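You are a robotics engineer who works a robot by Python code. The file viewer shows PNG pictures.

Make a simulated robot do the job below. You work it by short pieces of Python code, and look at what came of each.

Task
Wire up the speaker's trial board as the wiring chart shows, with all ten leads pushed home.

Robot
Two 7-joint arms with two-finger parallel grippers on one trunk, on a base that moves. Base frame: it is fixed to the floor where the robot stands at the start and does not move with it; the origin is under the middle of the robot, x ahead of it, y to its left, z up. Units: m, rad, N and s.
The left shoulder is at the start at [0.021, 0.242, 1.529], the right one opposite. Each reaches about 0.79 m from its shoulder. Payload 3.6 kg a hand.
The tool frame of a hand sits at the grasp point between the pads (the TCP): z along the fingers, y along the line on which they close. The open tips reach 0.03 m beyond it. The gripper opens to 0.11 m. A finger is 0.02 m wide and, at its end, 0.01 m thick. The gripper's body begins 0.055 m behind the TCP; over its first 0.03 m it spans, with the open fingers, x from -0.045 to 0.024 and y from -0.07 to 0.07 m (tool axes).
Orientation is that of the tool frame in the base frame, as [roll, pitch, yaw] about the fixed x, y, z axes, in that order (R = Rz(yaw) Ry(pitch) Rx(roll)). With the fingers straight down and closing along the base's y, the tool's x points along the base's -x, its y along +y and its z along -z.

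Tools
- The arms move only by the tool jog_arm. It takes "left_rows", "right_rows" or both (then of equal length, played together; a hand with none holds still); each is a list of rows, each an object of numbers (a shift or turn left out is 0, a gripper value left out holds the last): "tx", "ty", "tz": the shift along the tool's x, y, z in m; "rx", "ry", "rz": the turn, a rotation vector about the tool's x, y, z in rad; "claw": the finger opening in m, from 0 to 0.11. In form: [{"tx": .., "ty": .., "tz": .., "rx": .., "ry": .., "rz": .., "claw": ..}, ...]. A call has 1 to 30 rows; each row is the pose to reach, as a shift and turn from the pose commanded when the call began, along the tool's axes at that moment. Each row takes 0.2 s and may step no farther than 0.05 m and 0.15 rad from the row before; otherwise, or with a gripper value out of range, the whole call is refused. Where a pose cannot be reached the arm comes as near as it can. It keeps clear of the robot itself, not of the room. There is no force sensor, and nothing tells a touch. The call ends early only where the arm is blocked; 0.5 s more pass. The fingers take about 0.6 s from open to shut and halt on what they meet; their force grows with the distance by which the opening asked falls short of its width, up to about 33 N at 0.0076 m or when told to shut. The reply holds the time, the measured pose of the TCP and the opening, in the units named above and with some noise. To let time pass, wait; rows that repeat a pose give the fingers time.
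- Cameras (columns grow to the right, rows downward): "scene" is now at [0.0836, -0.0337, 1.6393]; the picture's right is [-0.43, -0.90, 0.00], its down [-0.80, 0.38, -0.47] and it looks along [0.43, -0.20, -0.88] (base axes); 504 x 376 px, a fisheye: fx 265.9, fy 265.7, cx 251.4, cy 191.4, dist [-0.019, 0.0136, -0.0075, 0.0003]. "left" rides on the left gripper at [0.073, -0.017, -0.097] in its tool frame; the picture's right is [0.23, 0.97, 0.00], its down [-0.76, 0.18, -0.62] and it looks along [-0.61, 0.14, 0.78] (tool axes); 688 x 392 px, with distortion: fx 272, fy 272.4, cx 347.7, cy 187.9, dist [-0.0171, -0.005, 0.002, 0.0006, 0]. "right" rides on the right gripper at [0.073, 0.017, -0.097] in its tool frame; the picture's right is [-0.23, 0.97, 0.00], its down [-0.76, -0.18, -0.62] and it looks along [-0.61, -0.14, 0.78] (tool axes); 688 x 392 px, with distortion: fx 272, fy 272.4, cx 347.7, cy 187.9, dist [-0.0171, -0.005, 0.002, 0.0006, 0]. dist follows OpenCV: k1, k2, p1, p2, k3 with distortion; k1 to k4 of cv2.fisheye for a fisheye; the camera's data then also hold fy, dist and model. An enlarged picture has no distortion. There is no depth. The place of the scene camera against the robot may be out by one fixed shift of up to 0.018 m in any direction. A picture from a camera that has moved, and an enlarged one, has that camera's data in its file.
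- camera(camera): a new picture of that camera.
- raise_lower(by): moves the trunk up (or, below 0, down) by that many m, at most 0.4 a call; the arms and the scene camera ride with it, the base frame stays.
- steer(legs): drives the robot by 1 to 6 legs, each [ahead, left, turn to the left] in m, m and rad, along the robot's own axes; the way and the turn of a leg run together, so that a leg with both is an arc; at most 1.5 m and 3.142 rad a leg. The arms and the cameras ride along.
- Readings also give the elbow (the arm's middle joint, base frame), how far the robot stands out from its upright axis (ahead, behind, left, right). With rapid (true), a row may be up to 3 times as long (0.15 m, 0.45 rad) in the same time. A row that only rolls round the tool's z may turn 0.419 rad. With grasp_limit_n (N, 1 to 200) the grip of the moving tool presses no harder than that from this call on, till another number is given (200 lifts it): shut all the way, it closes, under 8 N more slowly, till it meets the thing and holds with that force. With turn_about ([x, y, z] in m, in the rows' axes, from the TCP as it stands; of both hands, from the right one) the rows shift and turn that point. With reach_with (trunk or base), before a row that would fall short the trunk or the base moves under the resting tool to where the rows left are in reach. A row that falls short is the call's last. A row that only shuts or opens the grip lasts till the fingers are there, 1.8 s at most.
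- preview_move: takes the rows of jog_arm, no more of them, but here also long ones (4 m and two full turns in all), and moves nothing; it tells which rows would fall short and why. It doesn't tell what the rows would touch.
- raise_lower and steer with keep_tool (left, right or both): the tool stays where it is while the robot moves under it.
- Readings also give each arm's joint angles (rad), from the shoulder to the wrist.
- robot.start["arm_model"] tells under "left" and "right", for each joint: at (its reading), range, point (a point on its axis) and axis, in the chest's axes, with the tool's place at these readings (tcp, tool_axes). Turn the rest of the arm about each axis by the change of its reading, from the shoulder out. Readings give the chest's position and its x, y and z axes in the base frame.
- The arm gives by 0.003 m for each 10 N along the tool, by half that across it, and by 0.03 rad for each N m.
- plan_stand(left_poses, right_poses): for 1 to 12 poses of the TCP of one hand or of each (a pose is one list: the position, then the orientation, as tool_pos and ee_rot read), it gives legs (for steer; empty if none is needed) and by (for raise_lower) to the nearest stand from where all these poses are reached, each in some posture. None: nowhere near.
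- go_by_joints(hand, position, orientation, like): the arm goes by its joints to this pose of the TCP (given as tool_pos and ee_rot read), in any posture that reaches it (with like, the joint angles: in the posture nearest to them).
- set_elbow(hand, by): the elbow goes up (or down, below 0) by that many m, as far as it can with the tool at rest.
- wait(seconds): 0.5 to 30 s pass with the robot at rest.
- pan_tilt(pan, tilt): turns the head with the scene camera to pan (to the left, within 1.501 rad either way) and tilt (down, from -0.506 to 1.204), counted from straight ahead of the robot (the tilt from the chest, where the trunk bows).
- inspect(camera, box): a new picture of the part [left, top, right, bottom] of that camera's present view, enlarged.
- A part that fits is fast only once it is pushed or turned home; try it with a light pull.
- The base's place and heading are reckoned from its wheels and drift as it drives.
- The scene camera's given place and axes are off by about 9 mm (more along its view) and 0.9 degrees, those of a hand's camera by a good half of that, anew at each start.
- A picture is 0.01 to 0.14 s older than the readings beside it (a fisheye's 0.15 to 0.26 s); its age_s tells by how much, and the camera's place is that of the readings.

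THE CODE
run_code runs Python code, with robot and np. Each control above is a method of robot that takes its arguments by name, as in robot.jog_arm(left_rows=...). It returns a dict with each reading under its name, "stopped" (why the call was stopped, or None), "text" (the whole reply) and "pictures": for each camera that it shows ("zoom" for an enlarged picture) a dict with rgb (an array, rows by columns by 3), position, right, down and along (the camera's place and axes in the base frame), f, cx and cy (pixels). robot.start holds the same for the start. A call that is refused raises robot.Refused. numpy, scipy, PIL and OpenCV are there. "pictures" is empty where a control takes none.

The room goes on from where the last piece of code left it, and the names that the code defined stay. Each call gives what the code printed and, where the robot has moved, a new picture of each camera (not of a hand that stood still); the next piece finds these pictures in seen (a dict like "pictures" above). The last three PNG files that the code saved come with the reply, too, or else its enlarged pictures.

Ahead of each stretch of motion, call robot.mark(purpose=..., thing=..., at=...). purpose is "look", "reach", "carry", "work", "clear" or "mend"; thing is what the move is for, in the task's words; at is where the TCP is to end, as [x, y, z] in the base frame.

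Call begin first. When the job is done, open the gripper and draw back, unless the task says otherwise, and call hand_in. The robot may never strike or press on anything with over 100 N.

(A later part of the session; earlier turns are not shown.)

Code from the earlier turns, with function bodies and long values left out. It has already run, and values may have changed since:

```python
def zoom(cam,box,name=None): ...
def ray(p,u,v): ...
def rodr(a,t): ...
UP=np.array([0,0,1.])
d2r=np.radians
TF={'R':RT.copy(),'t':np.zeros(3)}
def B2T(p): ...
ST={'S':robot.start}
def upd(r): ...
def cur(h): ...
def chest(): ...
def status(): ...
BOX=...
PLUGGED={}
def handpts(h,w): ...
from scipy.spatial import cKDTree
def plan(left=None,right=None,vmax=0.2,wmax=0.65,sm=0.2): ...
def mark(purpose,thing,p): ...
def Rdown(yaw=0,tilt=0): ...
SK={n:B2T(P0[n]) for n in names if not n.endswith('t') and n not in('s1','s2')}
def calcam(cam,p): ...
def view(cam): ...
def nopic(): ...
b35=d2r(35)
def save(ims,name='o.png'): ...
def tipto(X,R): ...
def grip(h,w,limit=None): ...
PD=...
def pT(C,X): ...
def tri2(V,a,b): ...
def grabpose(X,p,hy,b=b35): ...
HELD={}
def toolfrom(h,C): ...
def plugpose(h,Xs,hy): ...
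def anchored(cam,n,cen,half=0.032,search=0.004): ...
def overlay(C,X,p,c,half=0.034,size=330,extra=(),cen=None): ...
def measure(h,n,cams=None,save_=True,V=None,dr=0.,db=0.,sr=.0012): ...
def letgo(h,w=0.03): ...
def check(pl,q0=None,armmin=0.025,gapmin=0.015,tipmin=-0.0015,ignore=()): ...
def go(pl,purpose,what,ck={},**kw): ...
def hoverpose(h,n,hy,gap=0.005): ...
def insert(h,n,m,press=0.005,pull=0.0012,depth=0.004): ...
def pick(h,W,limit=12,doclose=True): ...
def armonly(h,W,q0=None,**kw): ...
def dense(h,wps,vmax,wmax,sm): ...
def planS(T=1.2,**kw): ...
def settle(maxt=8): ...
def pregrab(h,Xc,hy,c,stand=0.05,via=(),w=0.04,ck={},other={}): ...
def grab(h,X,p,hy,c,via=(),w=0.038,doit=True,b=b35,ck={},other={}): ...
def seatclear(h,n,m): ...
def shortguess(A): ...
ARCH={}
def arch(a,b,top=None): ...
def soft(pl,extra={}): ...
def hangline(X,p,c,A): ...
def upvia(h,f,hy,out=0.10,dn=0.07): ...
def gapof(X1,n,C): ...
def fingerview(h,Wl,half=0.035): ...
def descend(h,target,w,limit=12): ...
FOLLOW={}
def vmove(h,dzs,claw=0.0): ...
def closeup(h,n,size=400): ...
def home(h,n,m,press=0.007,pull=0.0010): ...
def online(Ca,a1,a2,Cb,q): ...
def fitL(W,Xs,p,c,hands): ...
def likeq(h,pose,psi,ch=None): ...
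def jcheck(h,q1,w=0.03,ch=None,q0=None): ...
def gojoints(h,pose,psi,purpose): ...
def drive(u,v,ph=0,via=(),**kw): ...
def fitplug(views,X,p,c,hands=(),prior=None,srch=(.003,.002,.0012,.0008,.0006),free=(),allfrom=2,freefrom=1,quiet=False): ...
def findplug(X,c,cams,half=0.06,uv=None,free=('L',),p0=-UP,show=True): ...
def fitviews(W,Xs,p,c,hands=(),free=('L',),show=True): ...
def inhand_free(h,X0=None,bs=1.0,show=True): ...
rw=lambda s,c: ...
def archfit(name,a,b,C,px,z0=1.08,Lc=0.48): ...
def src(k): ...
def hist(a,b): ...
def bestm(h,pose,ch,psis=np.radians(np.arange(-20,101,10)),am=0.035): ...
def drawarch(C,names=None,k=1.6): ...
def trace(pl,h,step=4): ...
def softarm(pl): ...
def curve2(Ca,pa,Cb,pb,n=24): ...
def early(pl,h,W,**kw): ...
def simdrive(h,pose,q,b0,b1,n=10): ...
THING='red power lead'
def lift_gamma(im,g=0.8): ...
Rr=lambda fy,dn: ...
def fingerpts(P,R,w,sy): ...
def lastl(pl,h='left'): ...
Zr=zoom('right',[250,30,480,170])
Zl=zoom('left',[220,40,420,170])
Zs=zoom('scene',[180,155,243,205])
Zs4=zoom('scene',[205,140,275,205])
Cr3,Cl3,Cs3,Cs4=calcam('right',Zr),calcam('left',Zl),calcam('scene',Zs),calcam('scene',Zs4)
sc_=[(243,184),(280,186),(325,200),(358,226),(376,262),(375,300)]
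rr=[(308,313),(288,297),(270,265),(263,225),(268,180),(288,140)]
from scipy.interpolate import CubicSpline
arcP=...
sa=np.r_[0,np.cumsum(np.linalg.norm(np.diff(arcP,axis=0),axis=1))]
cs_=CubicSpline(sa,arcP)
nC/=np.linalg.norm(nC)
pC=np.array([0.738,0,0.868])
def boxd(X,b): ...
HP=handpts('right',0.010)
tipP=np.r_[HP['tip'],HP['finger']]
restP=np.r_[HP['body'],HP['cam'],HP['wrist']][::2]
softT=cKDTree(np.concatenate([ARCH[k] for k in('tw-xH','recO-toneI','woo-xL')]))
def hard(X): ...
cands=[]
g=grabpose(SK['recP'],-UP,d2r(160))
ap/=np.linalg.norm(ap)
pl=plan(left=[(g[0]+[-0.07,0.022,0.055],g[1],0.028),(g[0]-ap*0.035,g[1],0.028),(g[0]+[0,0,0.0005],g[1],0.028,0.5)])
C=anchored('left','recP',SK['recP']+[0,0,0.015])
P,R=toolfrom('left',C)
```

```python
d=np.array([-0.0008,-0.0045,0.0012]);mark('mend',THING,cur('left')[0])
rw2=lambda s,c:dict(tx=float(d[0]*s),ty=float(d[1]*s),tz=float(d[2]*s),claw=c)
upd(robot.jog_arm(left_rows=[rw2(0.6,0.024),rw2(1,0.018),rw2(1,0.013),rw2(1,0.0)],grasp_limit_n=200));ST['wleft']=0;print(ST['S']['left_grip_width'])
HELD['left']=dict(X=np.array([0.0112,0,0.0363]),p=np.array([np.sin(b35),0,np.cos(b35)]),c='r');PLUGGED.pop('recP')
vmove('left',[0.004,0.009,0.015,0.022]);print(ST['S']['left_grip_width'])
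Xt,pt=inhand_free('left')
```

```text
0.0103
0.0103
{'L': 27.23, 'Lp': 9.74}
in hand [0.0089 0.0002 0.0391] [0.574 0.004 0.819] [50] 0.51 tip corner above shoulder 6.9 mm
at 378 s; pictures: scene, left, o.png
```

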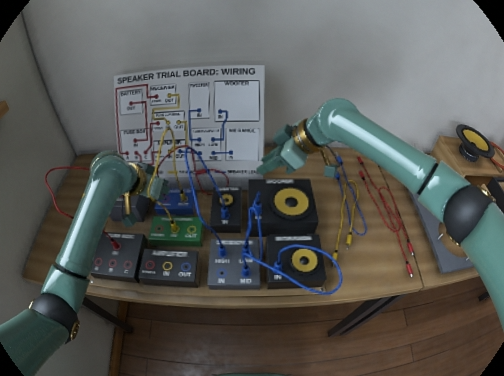

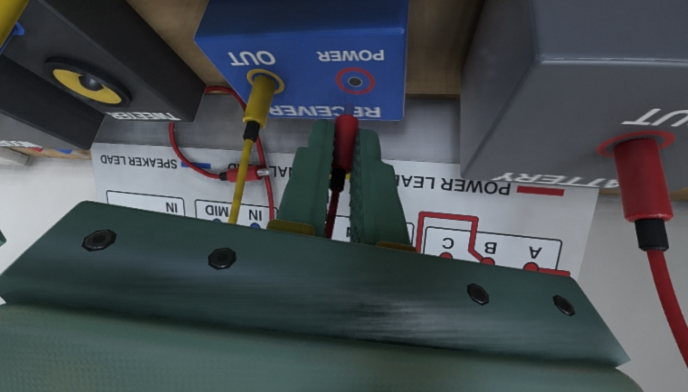

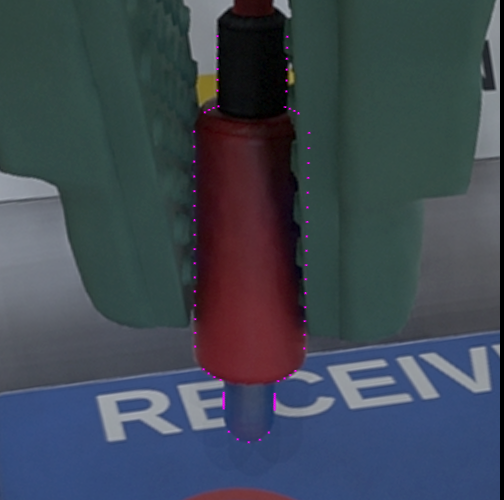

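```python
HELD['left'].update(X=np.array([0.0104,0,0.0369]),p=pt)
def tiltpose(h,X,hy,tl):
    P,R=plugpose(h,X,d2r(hy));ax=np.cross(-UP,-np.array([np.cos(d2r(hy)),np.sin(d2r(hy)),0]));Q=rodr(ax,d2r(tl));return np.array(X)+Q@(P-np.array(X)),Q@R
WL=[(*plugpose('left',[0.66,0.07,0.96],d2r(158)),0,0.7),(*tiltpose('left',[0.665,0.08,1.12],158,6),0,0.7),(*tiltpose('left',[0.665,0.08,1.27],158,15),0,0.7)]
print(WL[-1][1][:,2]);pl=plan(left=WL);soft(pl);softarm(pl);go(pl,'mend',THING)
save([zoom('scene',[90,40,270,220])['rgb']])
```

```text
[ 0.7085 -0.2911 -0.6428]
left soft {'recO-toneI': '0.010@0'}
left arm soft {}
left OK 19 rows tip:0.023/plug_recO@0 finger:0.028/plug_recO@0 body:0.035/plug_bat@0 | arm (0.112, 'plug_fI') margin 0.55 j6 err 0.0000 q [ 1.3   0.51 -0.25  1.72  1.74 -2.31  1.  ] E [0.39 0.21 1.17]
gap 0.188
left end err mm [-3.3  3.4  0.2] deg [-0.48 -0.51 -0.19] w 0.0103
at 383 s; pictures: scene, left, o.png
```

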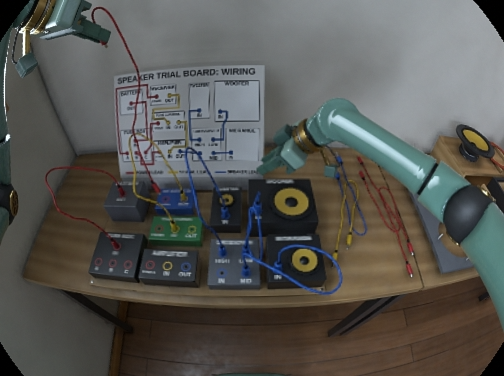

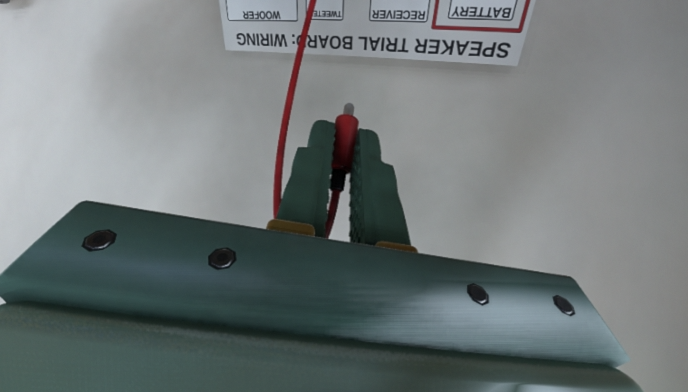

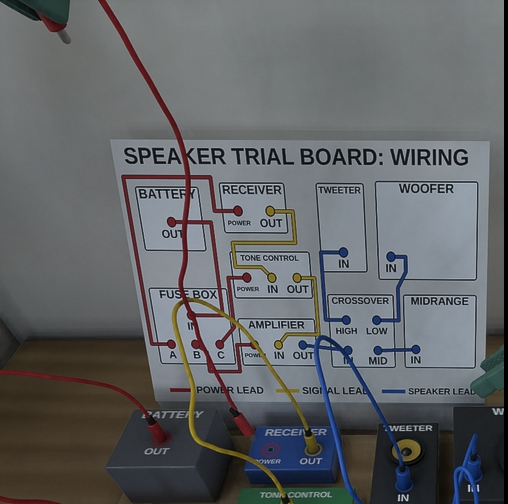

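```python
Zs=zoom('scene',[110,115,210,240]);Rv=view('right');Zr=zoom('right',[360,70,660,280]);save([Zs['rgb'],Zr['rgb']])
```

```text
at 385 s; pictures: o.png
```

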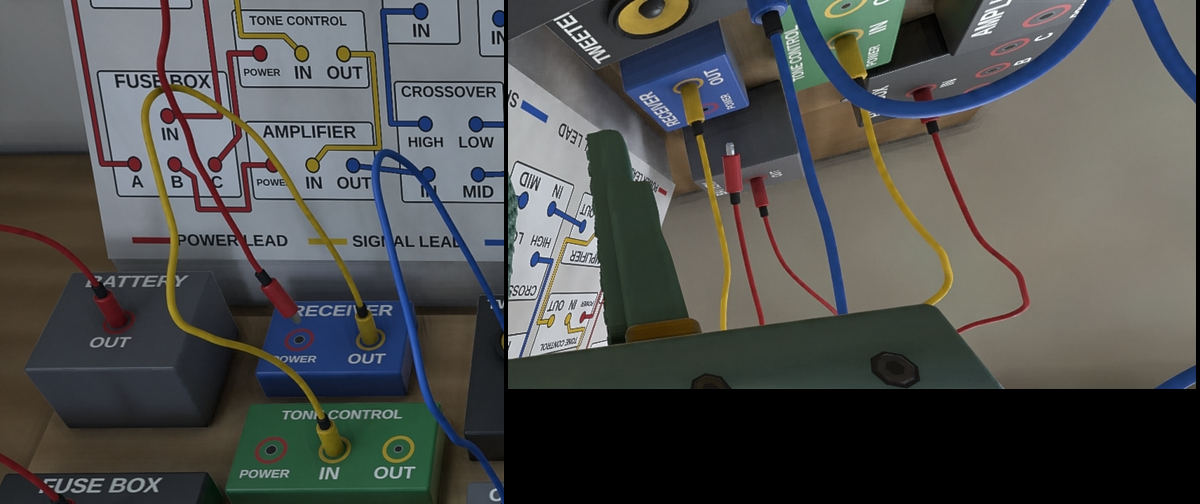

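```python
WL=[(*tiltpose('left',[0.65,0.065,1.40],156,24),0,0.7),(*tiltpose('left',[0.625,0.065,1.51],155,30),0,0.7)]
Rq=Rdown(d2r(74),d2r(68))
WR=[(np.array([0.66,-0.25,1.09]),Rdown(d2r(72),d2r(50)),0.03),(np.array([0.63,-0.16,1.22]),Rdown(d2r(74),d2r(62)),0.035),(*tipto([0.625,-0.035,1.265],Rq),0.035,0.7)]
pl=lastl(plan(left=WL,right=WR));soft(pl);softarm(pl);go(pl,'mend',THING);upd(robot.wait(seconds=2.0));status()
save([zoom('scene',[60,10,240,230])['rgb']])
```

```text
right soft {}
left soft {}
right arm soft {}
left arm soft {}
right OK 16 rows  | arm (0.189, 'wooc') margin 0.59 j2 err 0.0000 q [ 1.55  0.19 -1.05  1.39  1.84 -1.01  0.06] E [ 0.43 -0.45  1.22]
left OK 16 rows  | arm (0.209, 'sill') margin 0.49 j6 err 0.0000 q [ 1.88  0.42 -0.28  1.39  1.84 -2.37  1.03] E [0.4  0.19 1.33]
gap 0.229
right end err mm [-2.1  1.1  0.4] deg [-0.3  -0.06 -0.08] w 0.0346
left end err mm [ 1.6 -4.2 -0.5] deg [0.39 0.42 0.28] w 0.0103
t 390.3 chest [ 0.0992 -0.1724  1.2475] ypr [-0.3  5.7 -0. ] out [0.595, 0.319, 0.429, 0.35]
left [0.6003 0.0732 1.5345] z [ 0.818 -0.38  -0.431] x [-0.391  0.183 -0.902] w 0.0103 q [ 1.88  0.42 -0.29  1.39  1.84 -2.38  1.03] E [0.397 0.186 1.335]
right [ 0.6156 -0.0588  1.2761] z [ 0.259  0.888 -0.379] x [-0.103 -0.365 -0.925] w 0.0346 q [ 1.56  0.19 -1.06  1.4   1.83 -1.01  0.07] E [ 0.43  -0.454  1.227]
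at 390 s; pictures: scene, right, left, o.png
```

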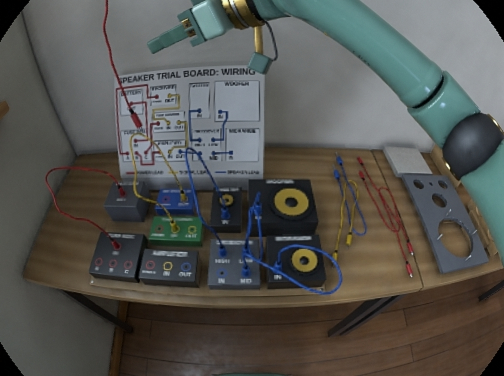

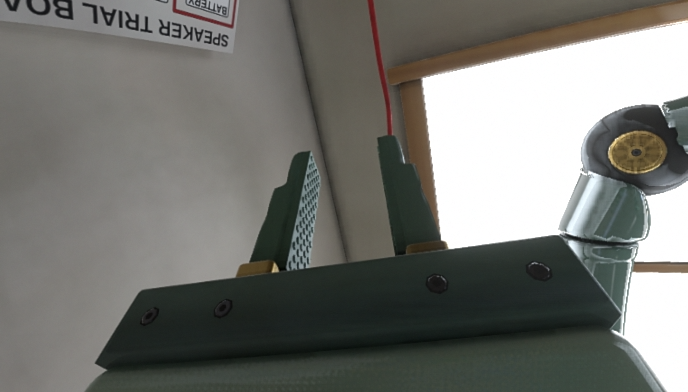

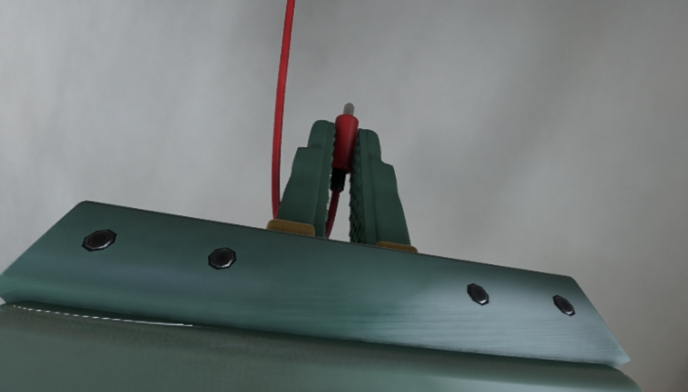

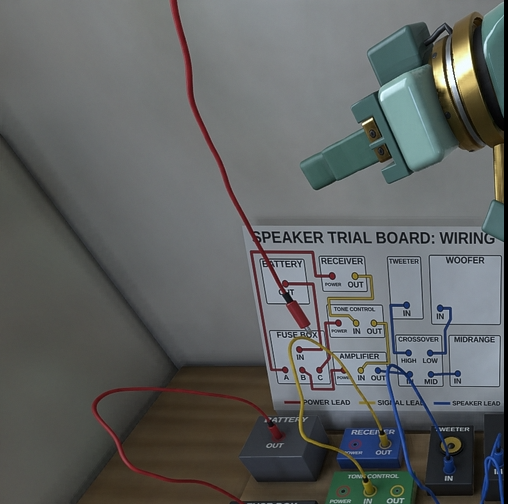

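```python
Cr_old=calcam('right',Zr);Zs=zoom('scene',[110,115,210,240]);Cz=calcam('scene',Zs)
save([Zs['rgb']],'a.png')
Cs=calcam('scene',view('scene'));Cr=calcam('right',view('right'))
RC=curve2(Cr,[(371,0),(376,35),(383,75),(388,105),(390,133)],Cs,[(132,110),(122,88),(115,72),(111,52),(106,30),(105,5)],6);print(RC.round(4))
O=B2T(Cs['position']);d=TF['R'].T@ray(Cs,132,110);t=((RC[0,:2]-O[:2])@d[:2])/(d[:2]@d[:2]);print('boot',O+d*t)
print(curve2(Cr_old,[(358,110),(372,165),(400,215),(432,250),(440,280),(425,303)],Cz,[(324,415),(305,378),(265,352),(215,340),(182,325),(171,295),(175,245),(160,180),(146,120)],7).round(3))
print(curve2(Cr_old,[(192,135),(205,180),(215,235),(220,280),(216,328)],Cz,[(363,305),(350,270),(320,228),(290,185),(250,135),(210,100),(175,86)],6).round(3))
```

```text
[[0.6151 0.0435 1.169  0.0003]
 [0.6161 0.0467 1.1853 0.0003]
 [0.6164 0.0494 1.2023 0.0003]
 [0.6171 0.0531 1.2216 0.0003]
 [0.617  0.0531 1.2418 0.0003]
 [0.6187 0.0529 1.2627 0.0001]]
boot [0.6162 0.0414 1.1499]
[[0.57  0.012 0.892 0.   ]
 [0.57  0.014 0.914 0.   ]
 [0.568 0.021 0.935 0.   ]
 [0.563 0.028 0.955 0.   ]
 [0.554 0.039 0.973 0.   ]
 [0.549 0.053 0.993 0.   ]
 [0.559 0.059 1.011 0.   ]]
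[[0.665 0.004 0.88  0.   ]
 [0.664 0.004 0.908 0.   ]
 [0.665 0.01  0.933 0.   ]
 [0.667 0.019 0.958 0.   ]
 [0.673 0.03  0.984 0.   ]
 [0.684 0.048 1.011 0.   ]]
at 390 s; pictures: a.png
```

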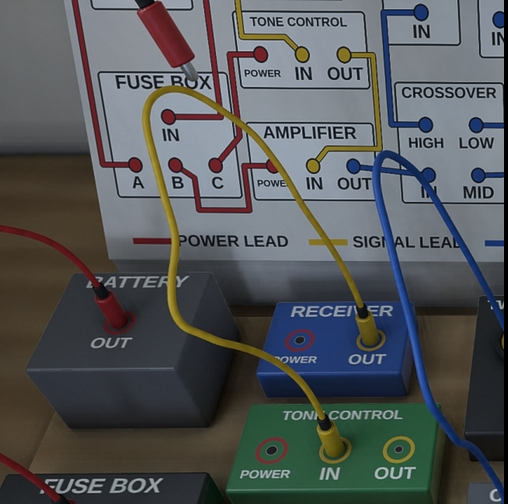

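```python
def setarch(name,pts):
    P=np.array(pts,float);s=np.r_[0,np.cumsum(np.linalg.norm(np.diff(P,axis=0),axis=1))];ARCH[name]=CubicSpline(s,P)(np.linspace(0,s[-1],50));print(name,'length %.3f'%s[-1])
setarch('recO-toneI',[[0.665,0.004,0.88],[0.665,0.01,0.933],[0.673,0.03,0.984],[0.684,0.048,1.011],[0.675,0.075,1.045],[0.635,0.088,1.058],[0.59,0.075,1.04],[0.559,0.059,1.011],[0.549,0.053,0.993],[0.563,0.028,0.955],[0.57,0.012,0.885]])
print(pT(Cz,ARCH['recO-toneI'][18:32:2]).round())
G=np.array([0.619,0.053,1.274]);Pp=G-Rq[:,2]*0.0255
go(plan(right=[(Pp-Rq[:,2]*0.03,Rq,0.035),(Pp,Rq,0.028,0.5)],vmax=0.15),'mend',THING)
Cr=calcam('right',view('right'));P,R=toolfrom('right',Cr)
save([zoom('right',[290,70,410,200])['rgb'],zoom('scene',[80,20,170,110])['rgb']])
```

```text
recO-toneI length 0.468
[[210. 109.]
 [179. 102.]
 [151. 107.]
 [132. 125.]
 [126. 152.]
 [132. 184.]
 [143. 218.]]
right OK 9 rows  | arm (0.314, 'plug_mid') margin 0.34 j2 err 0.0000 q [ 1.62 -0.06 -1.09  1.15  1.76 -0.95  0.06] E [ 0.43 -0.37  1.25]
gap 0.167
right end err mm [-1.2 -1.  -0.4] deg [-0.09 -0.16  0.28] w 0.0278
at 392 s; pictures: scene, right, o.png
```

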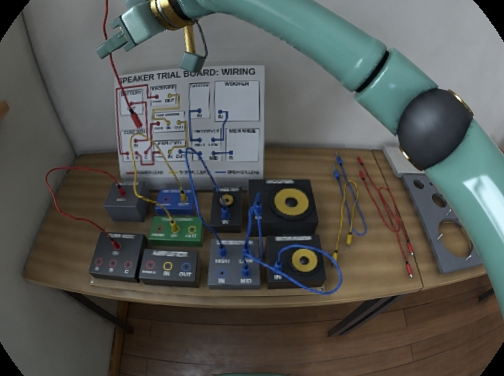

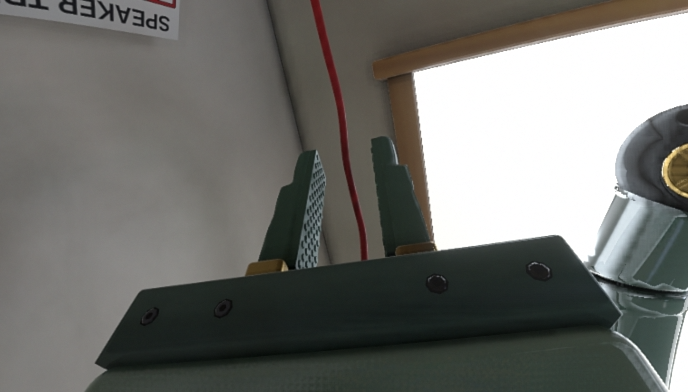

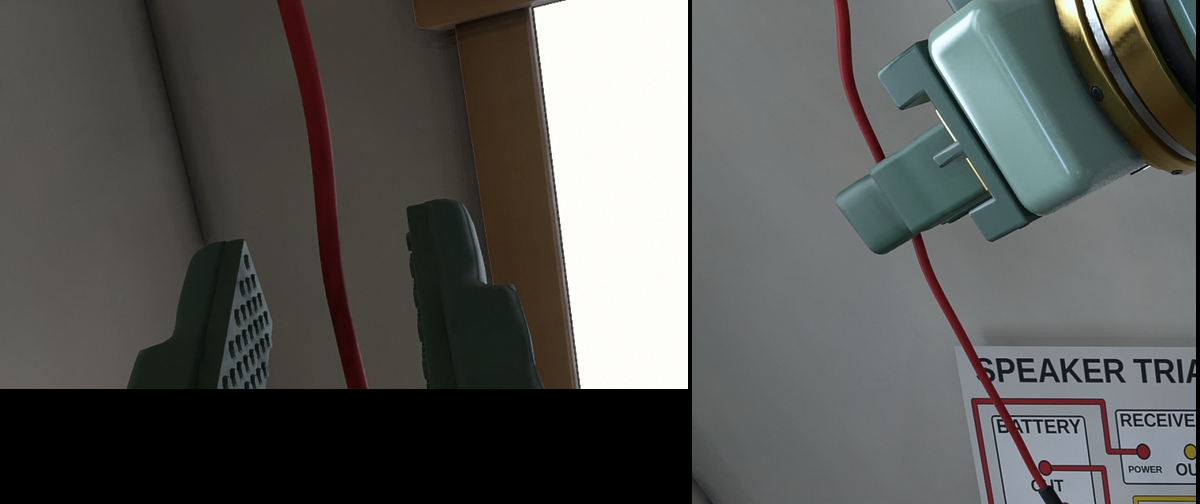

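```python
Cs=calcam('scene',view('scene'));Cr=calcam('right',view('right'))
RC=curve2(Cr,[(335,75),(343,130),(348,170),(358,215)],Cs,[(122,88),(115,72),(112,58),(109,46),(106,32),(105,15)],5);print(((RC[:,:3]-P)@R).round(4),RC[:,3].round(4))
mark('mend',THING,cur('right')[0]);grip('right',0.0,12)
hv=hoverpose('left','recP',d2r(158))
WL=[(*tiltpose('left',[0.59,0.125,1.40],150,22),0),(*tiltpose('left',[0.585,0.13,1.22],150,10),0),(*plugpose('left',[0.595,0.125,1.04],d2r(152)),0,0.8),(*plugpose('left',[0.625,0.085,0.935],d2r(156)),0,0.6),(hv[0]+[-0.003,0.002,0.014],hv[1],0,0.6),(*hv,0,0.5)]
WR=[(*tipto([0.66,0.035,1.285],Rr(68,15)@rodr(UP,d2r(-45))),0,0.5),(*tipto([0.70,0.045,1.28],Rr(64,5)),0,0.5),(*tipto([0.69,0.055,1.26],Rr(64,5)),0,0.1),(*tipto([0.672,0.066,1.22],Rr(66,5)),0,0.3)]
print((Rr(68,15)@rodr(UP,d2r(-45)))[:,0])
pl=lastl(plan(left=WL,right=WR));check(pl);soft(pl);softarm(pl);trace(pl,'left',4);trace(pl,'right',4);nopic()
```

```text
[[ 0.042   0.0032  0.0408]
 [ 0.0267  0.0023  0.0344]
 [ 0.01    0.0011  0.0283]
 [-0.0083  0.      0.0219]
 [-0.0266  0.0004  0.0132]] [0.0002 0.     0.0001 0.0001 0.    ]
right width 0.0037 t 394.7
[-0.7242  0.0952 -0.683 ]
right OK 40 rows  | arm (0.249, 'plug_mid') margin 0.31 j2 err 0.0000 q [ 1.41 -0.09 -1.14  1.08  1.53 -0.42  1.37] E [ 0.42 -0.36  1.18]
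left OK 40 rows tip:0.021/rec@39 finger:0.026/plug_recO@39 body:0.028/plug_bat@37 | arm (0.104, 'plug_fI') margin 0.44 j6 err 0.0000 q [ 0.52  0.2  -0.11  1.52  0.88 -1.58  0.2 ] E [0.27 0.13 0.98]
gap 0.088
right soft {}
left soft {'recO-toneI': '0.002@32', 'bat-fI': '0.038@39'}
right arm soft {}
left arm soft {'recO-toneI': '0.005@39'}
0 [0.62 0.06 1.52] [ 1.88  0.42 -0.29  1.39  1.84 -2.38  1.04] E [0.4  0.19 1.33] m0.49
4 [0.61 0.09 1.48] [ 1.78  0.53 -0.28  1.5   1.99 -2.41  1.08] E [0.39 0.22 1.3 ] m0.45
8 [0.59 0.12 1.39] [ 1.52  0.72 -0.22  1.71  2.19 -2.41  1.06] E [0.36 0.27 1.24] m0.45
12 [0.59 0.13 1.28] [ 1.2   0.76 -0.13  1.89  2.15 -2.38  1.02] E [0.34 0.28 1.17] m0.48
16 [0.59 0.13 1.19] [ 0.93  0.71 -0.06  1.97  2.01 -2.37  0.94] E [0.32 0.27 1.11] m0.49
20 [0.59 0.12 1.1 ] [ 0.73  0.58 -0.01  1.98  1.81 -2.36  0.82] E [0.3  0.24 1.05] m0.50
24 [0.61 0.11 1.03] [ 0.6   0.42  0.02  1.93  1.54 -2.28  0.64] E [0.28 0.2  1.01] m0.58
28 [0.62 0.09 0.97] [ 0.53  0.3   0.    1.85  1.25 -2.07  0.45] E [0.27 0.16 0.99] m0.66
32 [0.65 0.07 0.92] [ 0.51  0.24 -0.06  1.7   1.02 -1.81  0.31] E [0.27 0.14 0.98] m0.64
36 [0.67 0.06 0.88] [ 0.52  0.2  -0.11  1.54  0.89 -1.61  0.21] E [0.27 0.13 0.98] m0.60
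39 [0.67 0.06 0.87] [ 0.52  0.2  -0.11  1.52  0.88 -1.58  0.2 ] E [0.27 0.13 0.98] m0.60
0 [0.62 0.05 1.27] [ 1.61 -0.06 -1.08  1.15  1.76 -0.95  0.06] E [ 0.43 -0.37  1.24] m0.34
4 [0.63 0.05 1.28] [ 1.6  -0.05 -1.08  1.15  1.75 -0.91  0.2 ] E [ 0.43 -0.37  1.24] m0.35
8 [0.64 0.04 1.28] [ 1.6  -0.04 -1.08  1.14  1.73 -0.85  0.43] E [ 0.43 -0.38  1.24] m0.36
12 [0.65 0.04 1.28] [ 1.6  -0.02 -1.09  1.14  1.69 -0.8   0.68] E [ 0.43 -0.38  1.24] m0.38
16 [0.67 0.04 1.28] [ 1.59 -0.03 -1.09  1.11  1.67 -0.74  0.89] E [ 0.43 -0.38  1.23] m0.37
20 [0.68 0.04 1.28] [ 1.56 -0.05 -1.08  1.06  1.68 -0.66  1.04] E [ 0.43 -0.37  1.23] m0.35
24 [0.69 0.04 1.28] [ 1.54 -0.08 -1.07  1.02  1.66 -0.58  1.21] E [ 0.43 -0.37  1.22] m0.33
28 [0.7  0.05 1.28] [ 1.52 -0.09 -1.08  0.99  1.63 -0.51  1.36] E [ 0.42 -0.36  1.21] m0.31
32 [0.69 0.05 1.26] [ 1.5  -0.09 -1.1   1.02  1.57 -0.47  1.41] E [ 0.42 -0.36  1.21] m0.31
36 [0.68 0.06 1.23] [ 1.43 -0.09 -1.13  1.07  1.54 -0.43  1.39] E [ 0.42 -0.36  1.18] m0.32
39 [0.67 0.07 1.22] [ 1.41 -0.09 -1.14  1.08  1.53 -0.42  1.37] E [ 0.42 -0.36  1.18] m0.32
at 395 s; pictures: scene, right, n.png
```

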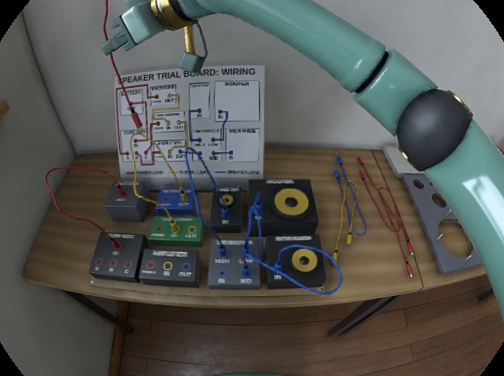

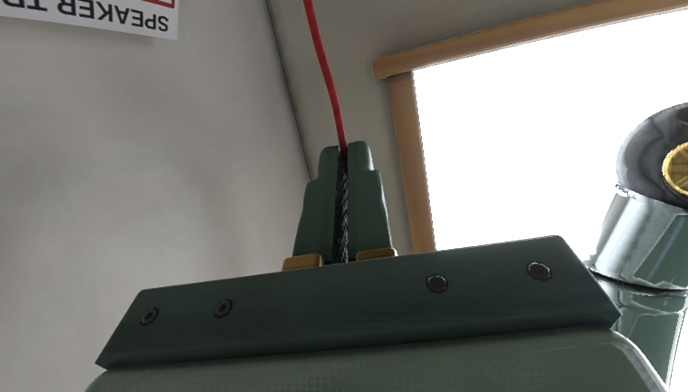

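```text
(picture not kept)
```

```python
pl=plan(left=WL[:3],vmax=0.16)
pl=early(pl,'right',[(*tipto([0.66,0.035,1.285],Rr(68,15)@rodr(UP,d2r(-45))),0),(*tipto([0.70,0.04,1.275],Rr(64,5)),0)],wmax=0.72)
go(lastl(pl),'mend',THING)
save([zoom('scene',[50,10,230,230])['rgb']])
```

```text
right OK 21 rows  | arm (0.282, 'plug_mid') margin 0.33 j2 err 0.0000 q [ 1.51 -0.08 -1.07  1.    1.64 -0.52  1.36] E [ 0.43 -0.37  1.21]
left OK 21 rows  | arm (0.146, 'sill') margin 0.44 j6 err 0.0000 q [ 0.64  0.5   0.02  1.95  1.67 -2.33  0.71] E [0.29 0.22 1.03]
gap 0.107
right end err mm [ 1.2  1.3 -1. ] deg [-0.01 -0.31 -0.18] w 0.0037
left end err mm [ 2.8  1.5 -0. ] deg [ 0.05 -0.1  -0.29] w 0.0103
at 399 s; pictures: scene, right, left, o.png
```

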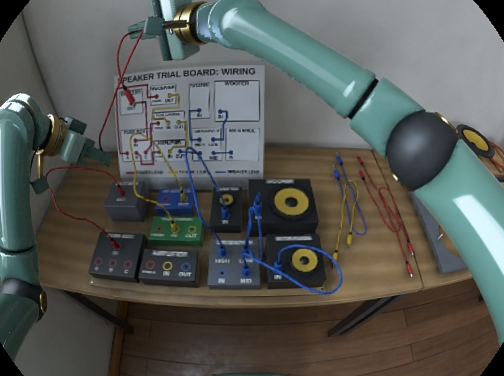

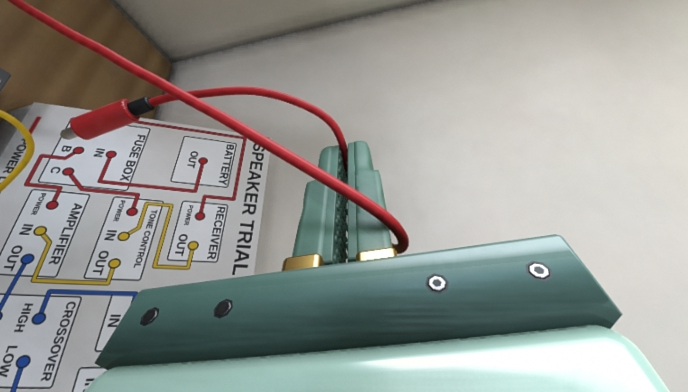

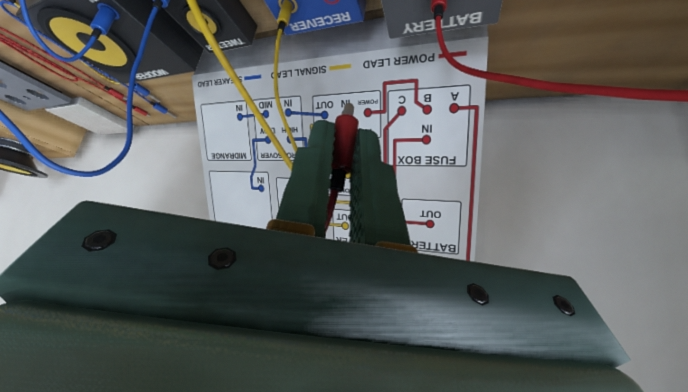

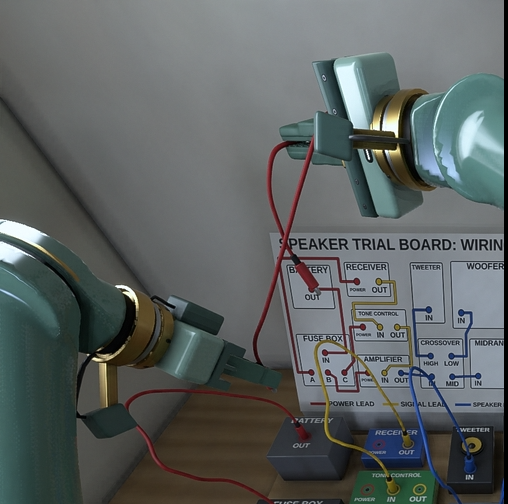

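```python
WR=[(*tipto([0.655,0.035,1.26],Rr(66,25)@rodr(UP,d2r(-50))),0),(*tipto([0.622,0.035,1.25],Rdown(d2r(70),d2r(48))@rodr(UP,d2r(-12))),0)]
pl=plan(right=WR,wmax=0.7);soft(pl);go(pl,'mend',THING);upd(robot.wait(seconds=1.0))
save([zoom('scene',[60,10,220,200])['rgb']])
```

```text
right soft {}
right OK 19 rows  | arm (0.283, 'plug_mid') margin 0.25 j2 err 0.0000 q [ 1.78 -0.15 -1.16  0.97  1.9  -1.33  0.04] E [ 0.42 -0.34  1.29]
gap 0.109
right end err mm [1.4 0.4 0.2] deg [-0.19  0.46  0.07] w 0.0037
at 405 s; pictures: scene, right, o.png
```

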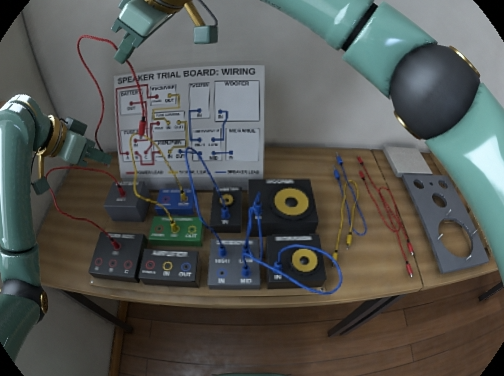

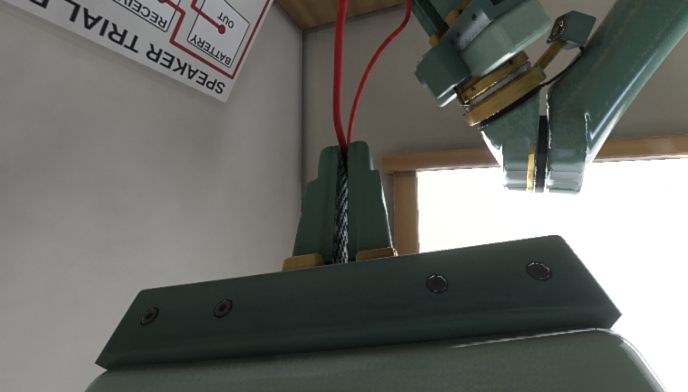

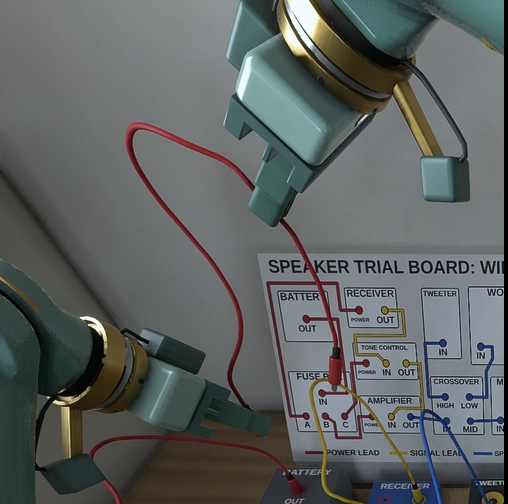

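```python
WL2=[(*plugpose('left',[0.605,0.11,0.985],d2r(153)),0,0.5),(*plugpose('left',[0.628,0.085,0.93],d2r(156)),0,0.4),(hv[0]+[-0.003,0.002,0.014],hv[1],0,0.4),(*hv,0,0.4)]
WR=[(*tipto([0.64,0.04,1.245],Rr(68,40)@rodr(UP,d2r(-45))),0),(*tipto([0.665,0.05,1.23],Rr(65,30)),0),(*tipto([0.672,0.062,1.215],Rr(66,10)),0)]
pl=lastl(plan(left=WL2,right=WR,wmax=0.7));soft(pl);go(pl,'carry',THING+' to RECEIVER POWER');status()
m=measure('left','recP',['left','scene']);seatclear('left','recP',m)
save([zoom('scene',[60,30,220,250])['rgb']],'z1.png')
```

```text
right soft {}
left soft {'recO-toneI': '0.001@10', 'bat-fI': '0.036@9'}
right OK 21 rows  | arm (0.274, 'plug_mid') margin 0.24 j2 err 0.0000 q [ 1.5  -0.06 -1.25  1.08  1.58 -0.45  1.48] E [ 0.43 -0.37  1.2 ]
left OK 21 rows tip:0.021/rec@20 finger:0.026/plug_recO@20 body:0.028/plug_bat@19 | arm (0.104, 'plug_fI') margin 0.53 j6 err 0.0000 q [ 0.52  0.19 -0.1   1.52  0.87 -1.59  0.19] E [0.27 0.12 0.98]
gap 0.110
right end err mm [-0.5  0.1 -0.3] deg [ 0.04 -0.39 -0.06] w 0.0037
left end err mm [-2.  -0.2  1.4] deg [-0.2  -0.11 -0.21] w 0.0103
t 409.9 chest [ 0.0995 -0.1737  1.2485] ypr [-0.3  5.6 -0. ] out [0.616, 0.319, 0.353, 0.299]
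left [0.6503 0.0619 0.8946] z [ 0.531 -0.224 -0.817] x [-0.757  0.308 -0.576] w 0.0103 q [ 0.51  0.19 -0.09  1.53  0.87 -1.59  0.19] E [0.272 0.123 0.975]
right [0.6603 0.0369 1.2196] z [ 0.403  0.899 -0.17 ] x [-0.913  0.408 -0.006] w 0.0037 q [ 1.51 -0.05 -1.27  1.1   1.56 -0.43  1.5 ] E [ 0.422 -0.372  1.206]
left ring 0.92 shift mm [-1.8  1.5 -0.4]; scene ring 0.72 shift mm [-0.2 -0.2  0. ]; 
 hand only tip [-2.15  0.72  6.85] | all tip [-3.21  1.04  7.6 ] shoulder [-3.29  1.11 17.4 ] p [ 0.008 -0.007 -1.   ] [44, 5] 0.69 inhand [ 0.0103 -0.0002  0.0353] b 34.7
at home: {'tip': (0.0051, 'rec'), 'finger': (0.0158, 'bat'), 'body': (0.0252, 'bat'), 'cam': (0.0427, 'amp'), 'wrist': (0.0678, 'plug_bat')}
at 410 s; pictures: scene, right, left, o.png, z1.png
```

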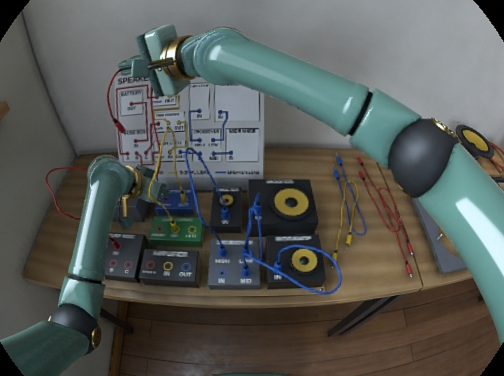

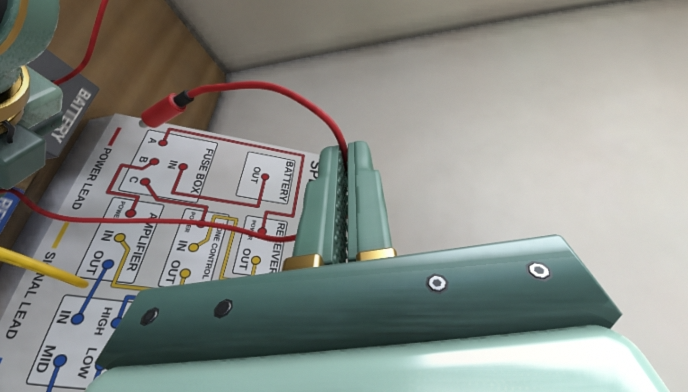

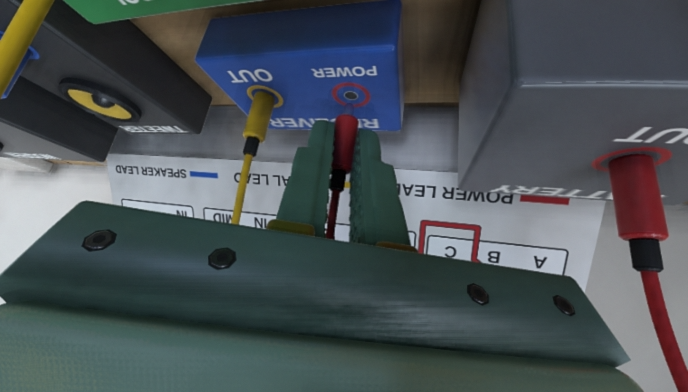

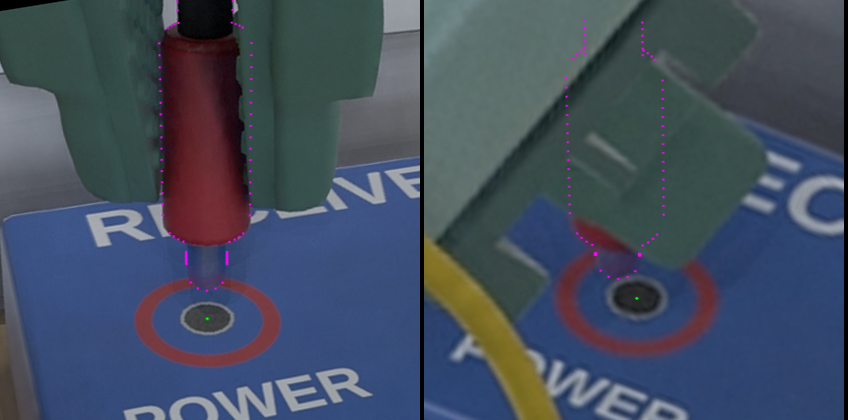

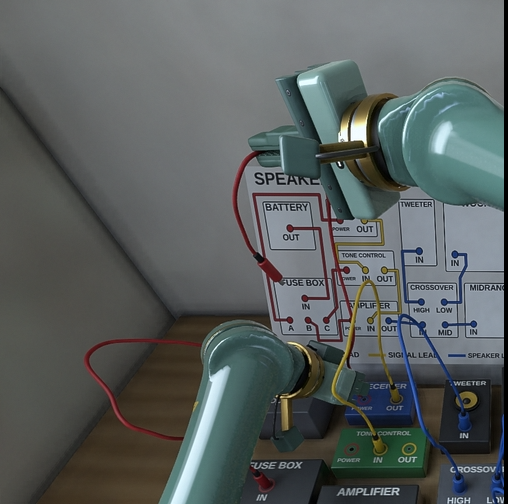

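```python
setarch('recO-toneI',[[0.665,0.004,0.88],[0.668,0.006,0.933],[0.68,0.004,0.996],[0.668,0.0,1.059],[0.616,0.002,1.077],[0.565,0.012,1.045],[0.545,0.02,0.99],[0.566,0.015,0.932],[0.57,0.012,0.885]])
FOLLOW['right']=[0,0,-0.012]
insert('left','recP',m)
```

```text
recO-toneI length 0.466
left ring 0.84 shift mm [-1.4  0.9  0.4]; 
 entered: tip [ 0.23 -0.07 -2.19] slip [-0.03 -0.04 -0.03]
left ring 0.66 shift mm [-0.2  0.5  0.8]; 
 pressed: gap -0.14 slip [-0.08 -0.05 -0.09]
left ring 0.66 shift mm [-1.1  1.1 -0.4]; 
 pulled: gap -0.10
recP HOME
at 414 s; pictures: scene, right, left, o.png
```

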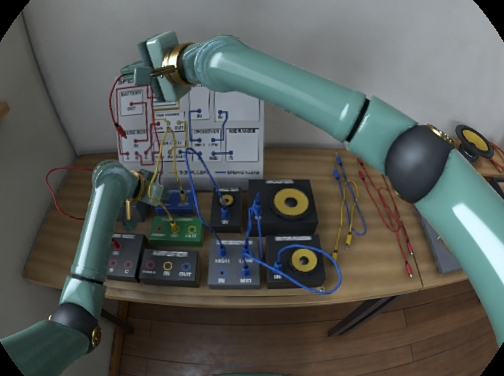

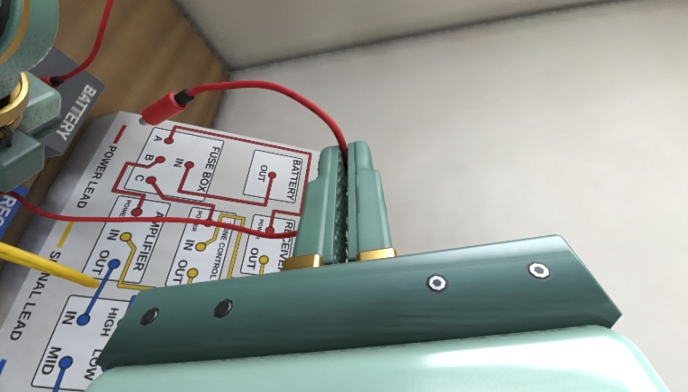

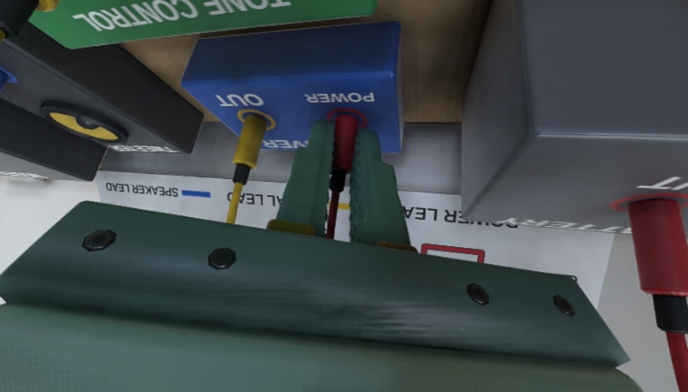

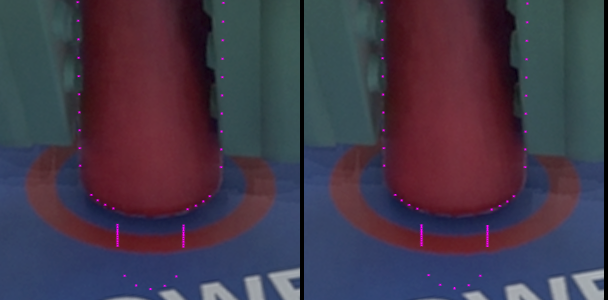

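```python
Xs2,e=tri2([calcam('scene',view('scene')),calcam('right',view('right'))],(120,128),(160,110));print(Xs2,e)
f2=findplug(Xs2,'r',['scene','right'],half=0.045,p0=np.array([0.2,-0.1,-0.97]),show=False)
letgo('left',0.026)
g=grabpose(*f2,d2r(155),d2r(36));ap=g[1][:,2]*[1,1,0.4];ap/=np.linalg.norm(ap)
P,R=cur('left');via=[(P+[-0.06,0.022,0.03],R,0.026,0.7),(np.array([0.545,0.105,1.0]),R,0.034)]
pl=plan(left=via+[(g[0]-ap*0.048,g[1],0.036)]);soft(pl,{'hang':hangline(*f2,'r','right')[:14]})
go(pl,'reach',THING,dict(ignore=['recP']))
f2=findplug(f2[0]-f2[1]*0.014,'r',['left','right'],half=0.04,p0=f2[1])
```

```text
[0.6385 0.0896 1.0978] 0.002957073067898318
{'L': 28.83}
plug [0.6511 0.0962 1.0702] [ 0.188 -0.173 -0.967] [85, 85] 0.77 ray gap 0.7 mm
left width 0.0254 t 414.7
left soft {'recO-toneI': '0.018@2', 'bat-fI': '0.037@0', 'hang': '0.030@12'}
left OK 13 rows tip:0.005/rec@0 finger:0.009/bat@3 body:0.026/bat@0 cam:0.039/plug_fI@2 | arm (0.095, 'plug_fI') margin 0.43 j4 err 0.0000 q [ 0.62  0.39  0.18  2.01  1.55 -2.15  0.59] E [0.29 0.19 1.01]
gap 0.096
left end err mm [ 1.3 -2.8  0.6] deg [ 0.34  0.18 -0.28] w 0.0355
{'L': 28.04}
plug [0.6504 0.0939 1.0731] [ 0.195 -0.175 -0.965] [85, 85] 0.8 ray gap 1.3 mm
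at 418 s; pictures: scene, left, o.png
```

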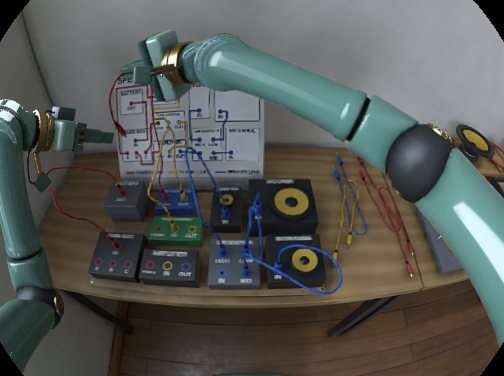

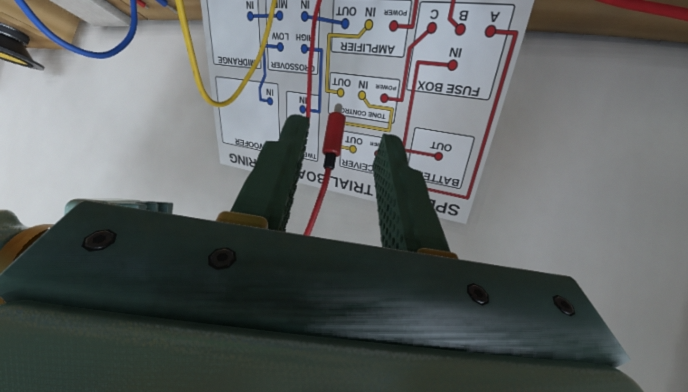

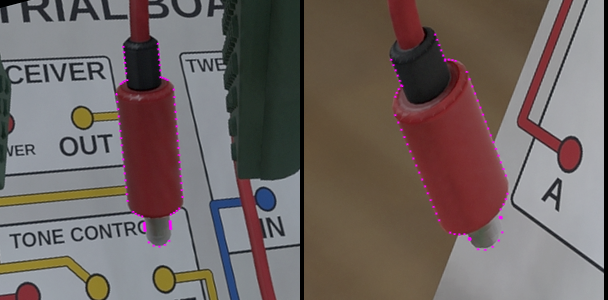

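```python
grab('left',*f2,d2r(155),'r',w=0.036,b=d2r(36));Xt,pt=inhand_free('left',show=False);print(HELD['left'])
def slipoff(h,back=0.065,w=0.016):
    """open a little while drawing straight back, fingers tipping down"""
    P,R=cur(h);z=R[:,2];ax=np.cross(z,-UP);ax/=np.linalg.norm(ax);Q=rodr(ax,d2r(12));tip=P+z*0.028;zh=z*[1,1,0]/np.linalg.norm(z[:2])
    mark('clear',THING,P-zh*back);grip(h,w)
    go(plan(**{h:[(*tipto(tip-zh*back+UP*0.006,Q@R),w,0.7)]}),'clear',THING)
slipoff('right')
save([zoom('scene',[60,30,220,230])['rgb']])
```

```text
left OK 10 rows  | arm (0.145, 'fuse') margin 0.50 j4 err 0.0000 q [ 0.68  0.28  0.14  1.89  1.39 -2.08  0.48] E [0.31 0.16 1.01]
gap 0.057
left end err mm [-1.9  2.3 -1.2] deg [-0.1  -0.6   0.03] w 0.0102
{'L': 27.77, 'Lp': 9.65}
in hand [ 0.0099 -0.      0.0373] [ 0.588 -0.     0.809] [49] 0.69 tip corner above shoulder 5.8 mm
{'X': array([ 0.0106, -0.    ,  0.0358]), 'p': array([0.5878, 0.    , 0.809 ]), 'c': 'r'}
right width 0.0166 t 421.8
right OK 7 rows  | arm (0.267, 'plug_mid') margin 0.35 j2 err 0.0000 q [ 1.62  0.14 -1.35  1.35  1.58 -0.67  1.81] E [ 0.43 -0.43  1.24]
gap 0.058
right end err mm [-0.3  0.4 -0.5] deg [-0.05  0.25  0.16] w 0.0168
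at 424 s; pictures: scene, right, left, o.png
```

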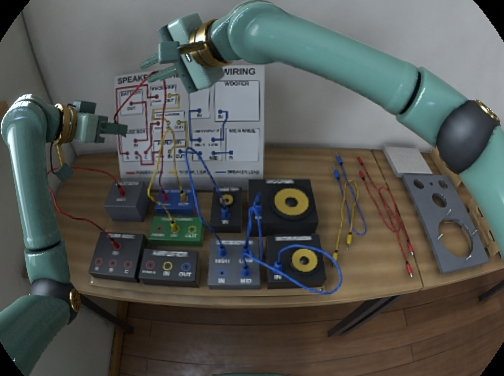

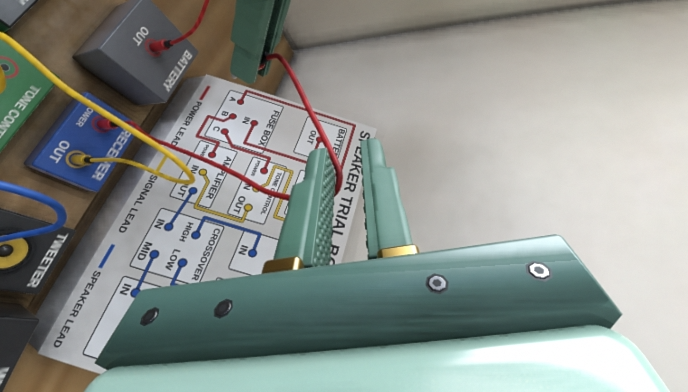

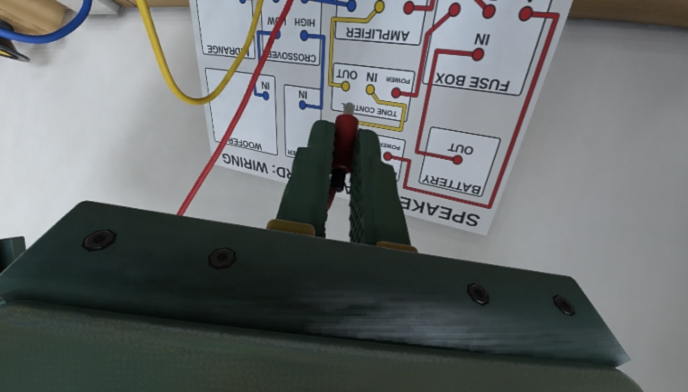

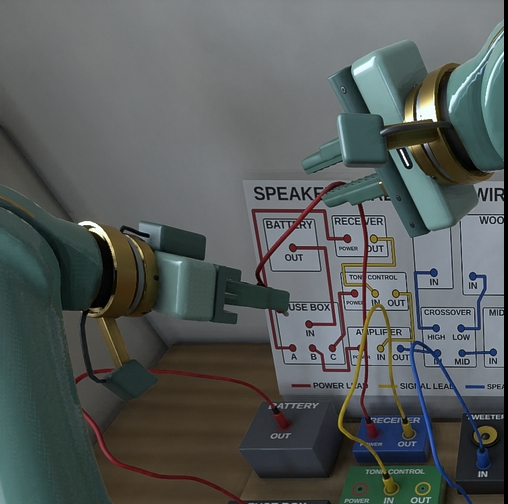

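```python
HELD['left'].update(X=np.array([0.0105,0,0.0361]),p=pt)
P,R=cur('right');print(P+R[:,2]*0.028)
pl=plan(right=[(*tipto([0.63,0.012,1.19],Rr(68,42)),0.026),(*tipto([0.605,-0.025,1.195],Rr(70,58)),0.03)]);soft(pl);go(pl,'clear',THING)
save([zoom('scene',[60,30,220,230])['rgb']])
```

```text
[0.6452 0.0032 1.2084]
right soft {}
right OK 10 rows  | arm (0.324, 'plug_mid') margin 0.36 j2 err 0.0000 q [ 1.9  -0.04 -1.46  1.07  2.19 -1.44  1.89] E [ 0.42 -0.38  1.32]
gap 0.058
right end err mm [ 0.3 -0.7  0.9] deg [ 0.06 -0.2  -0.16] w 0.0298
at 427 s; pictures: scene, right, o.png
```

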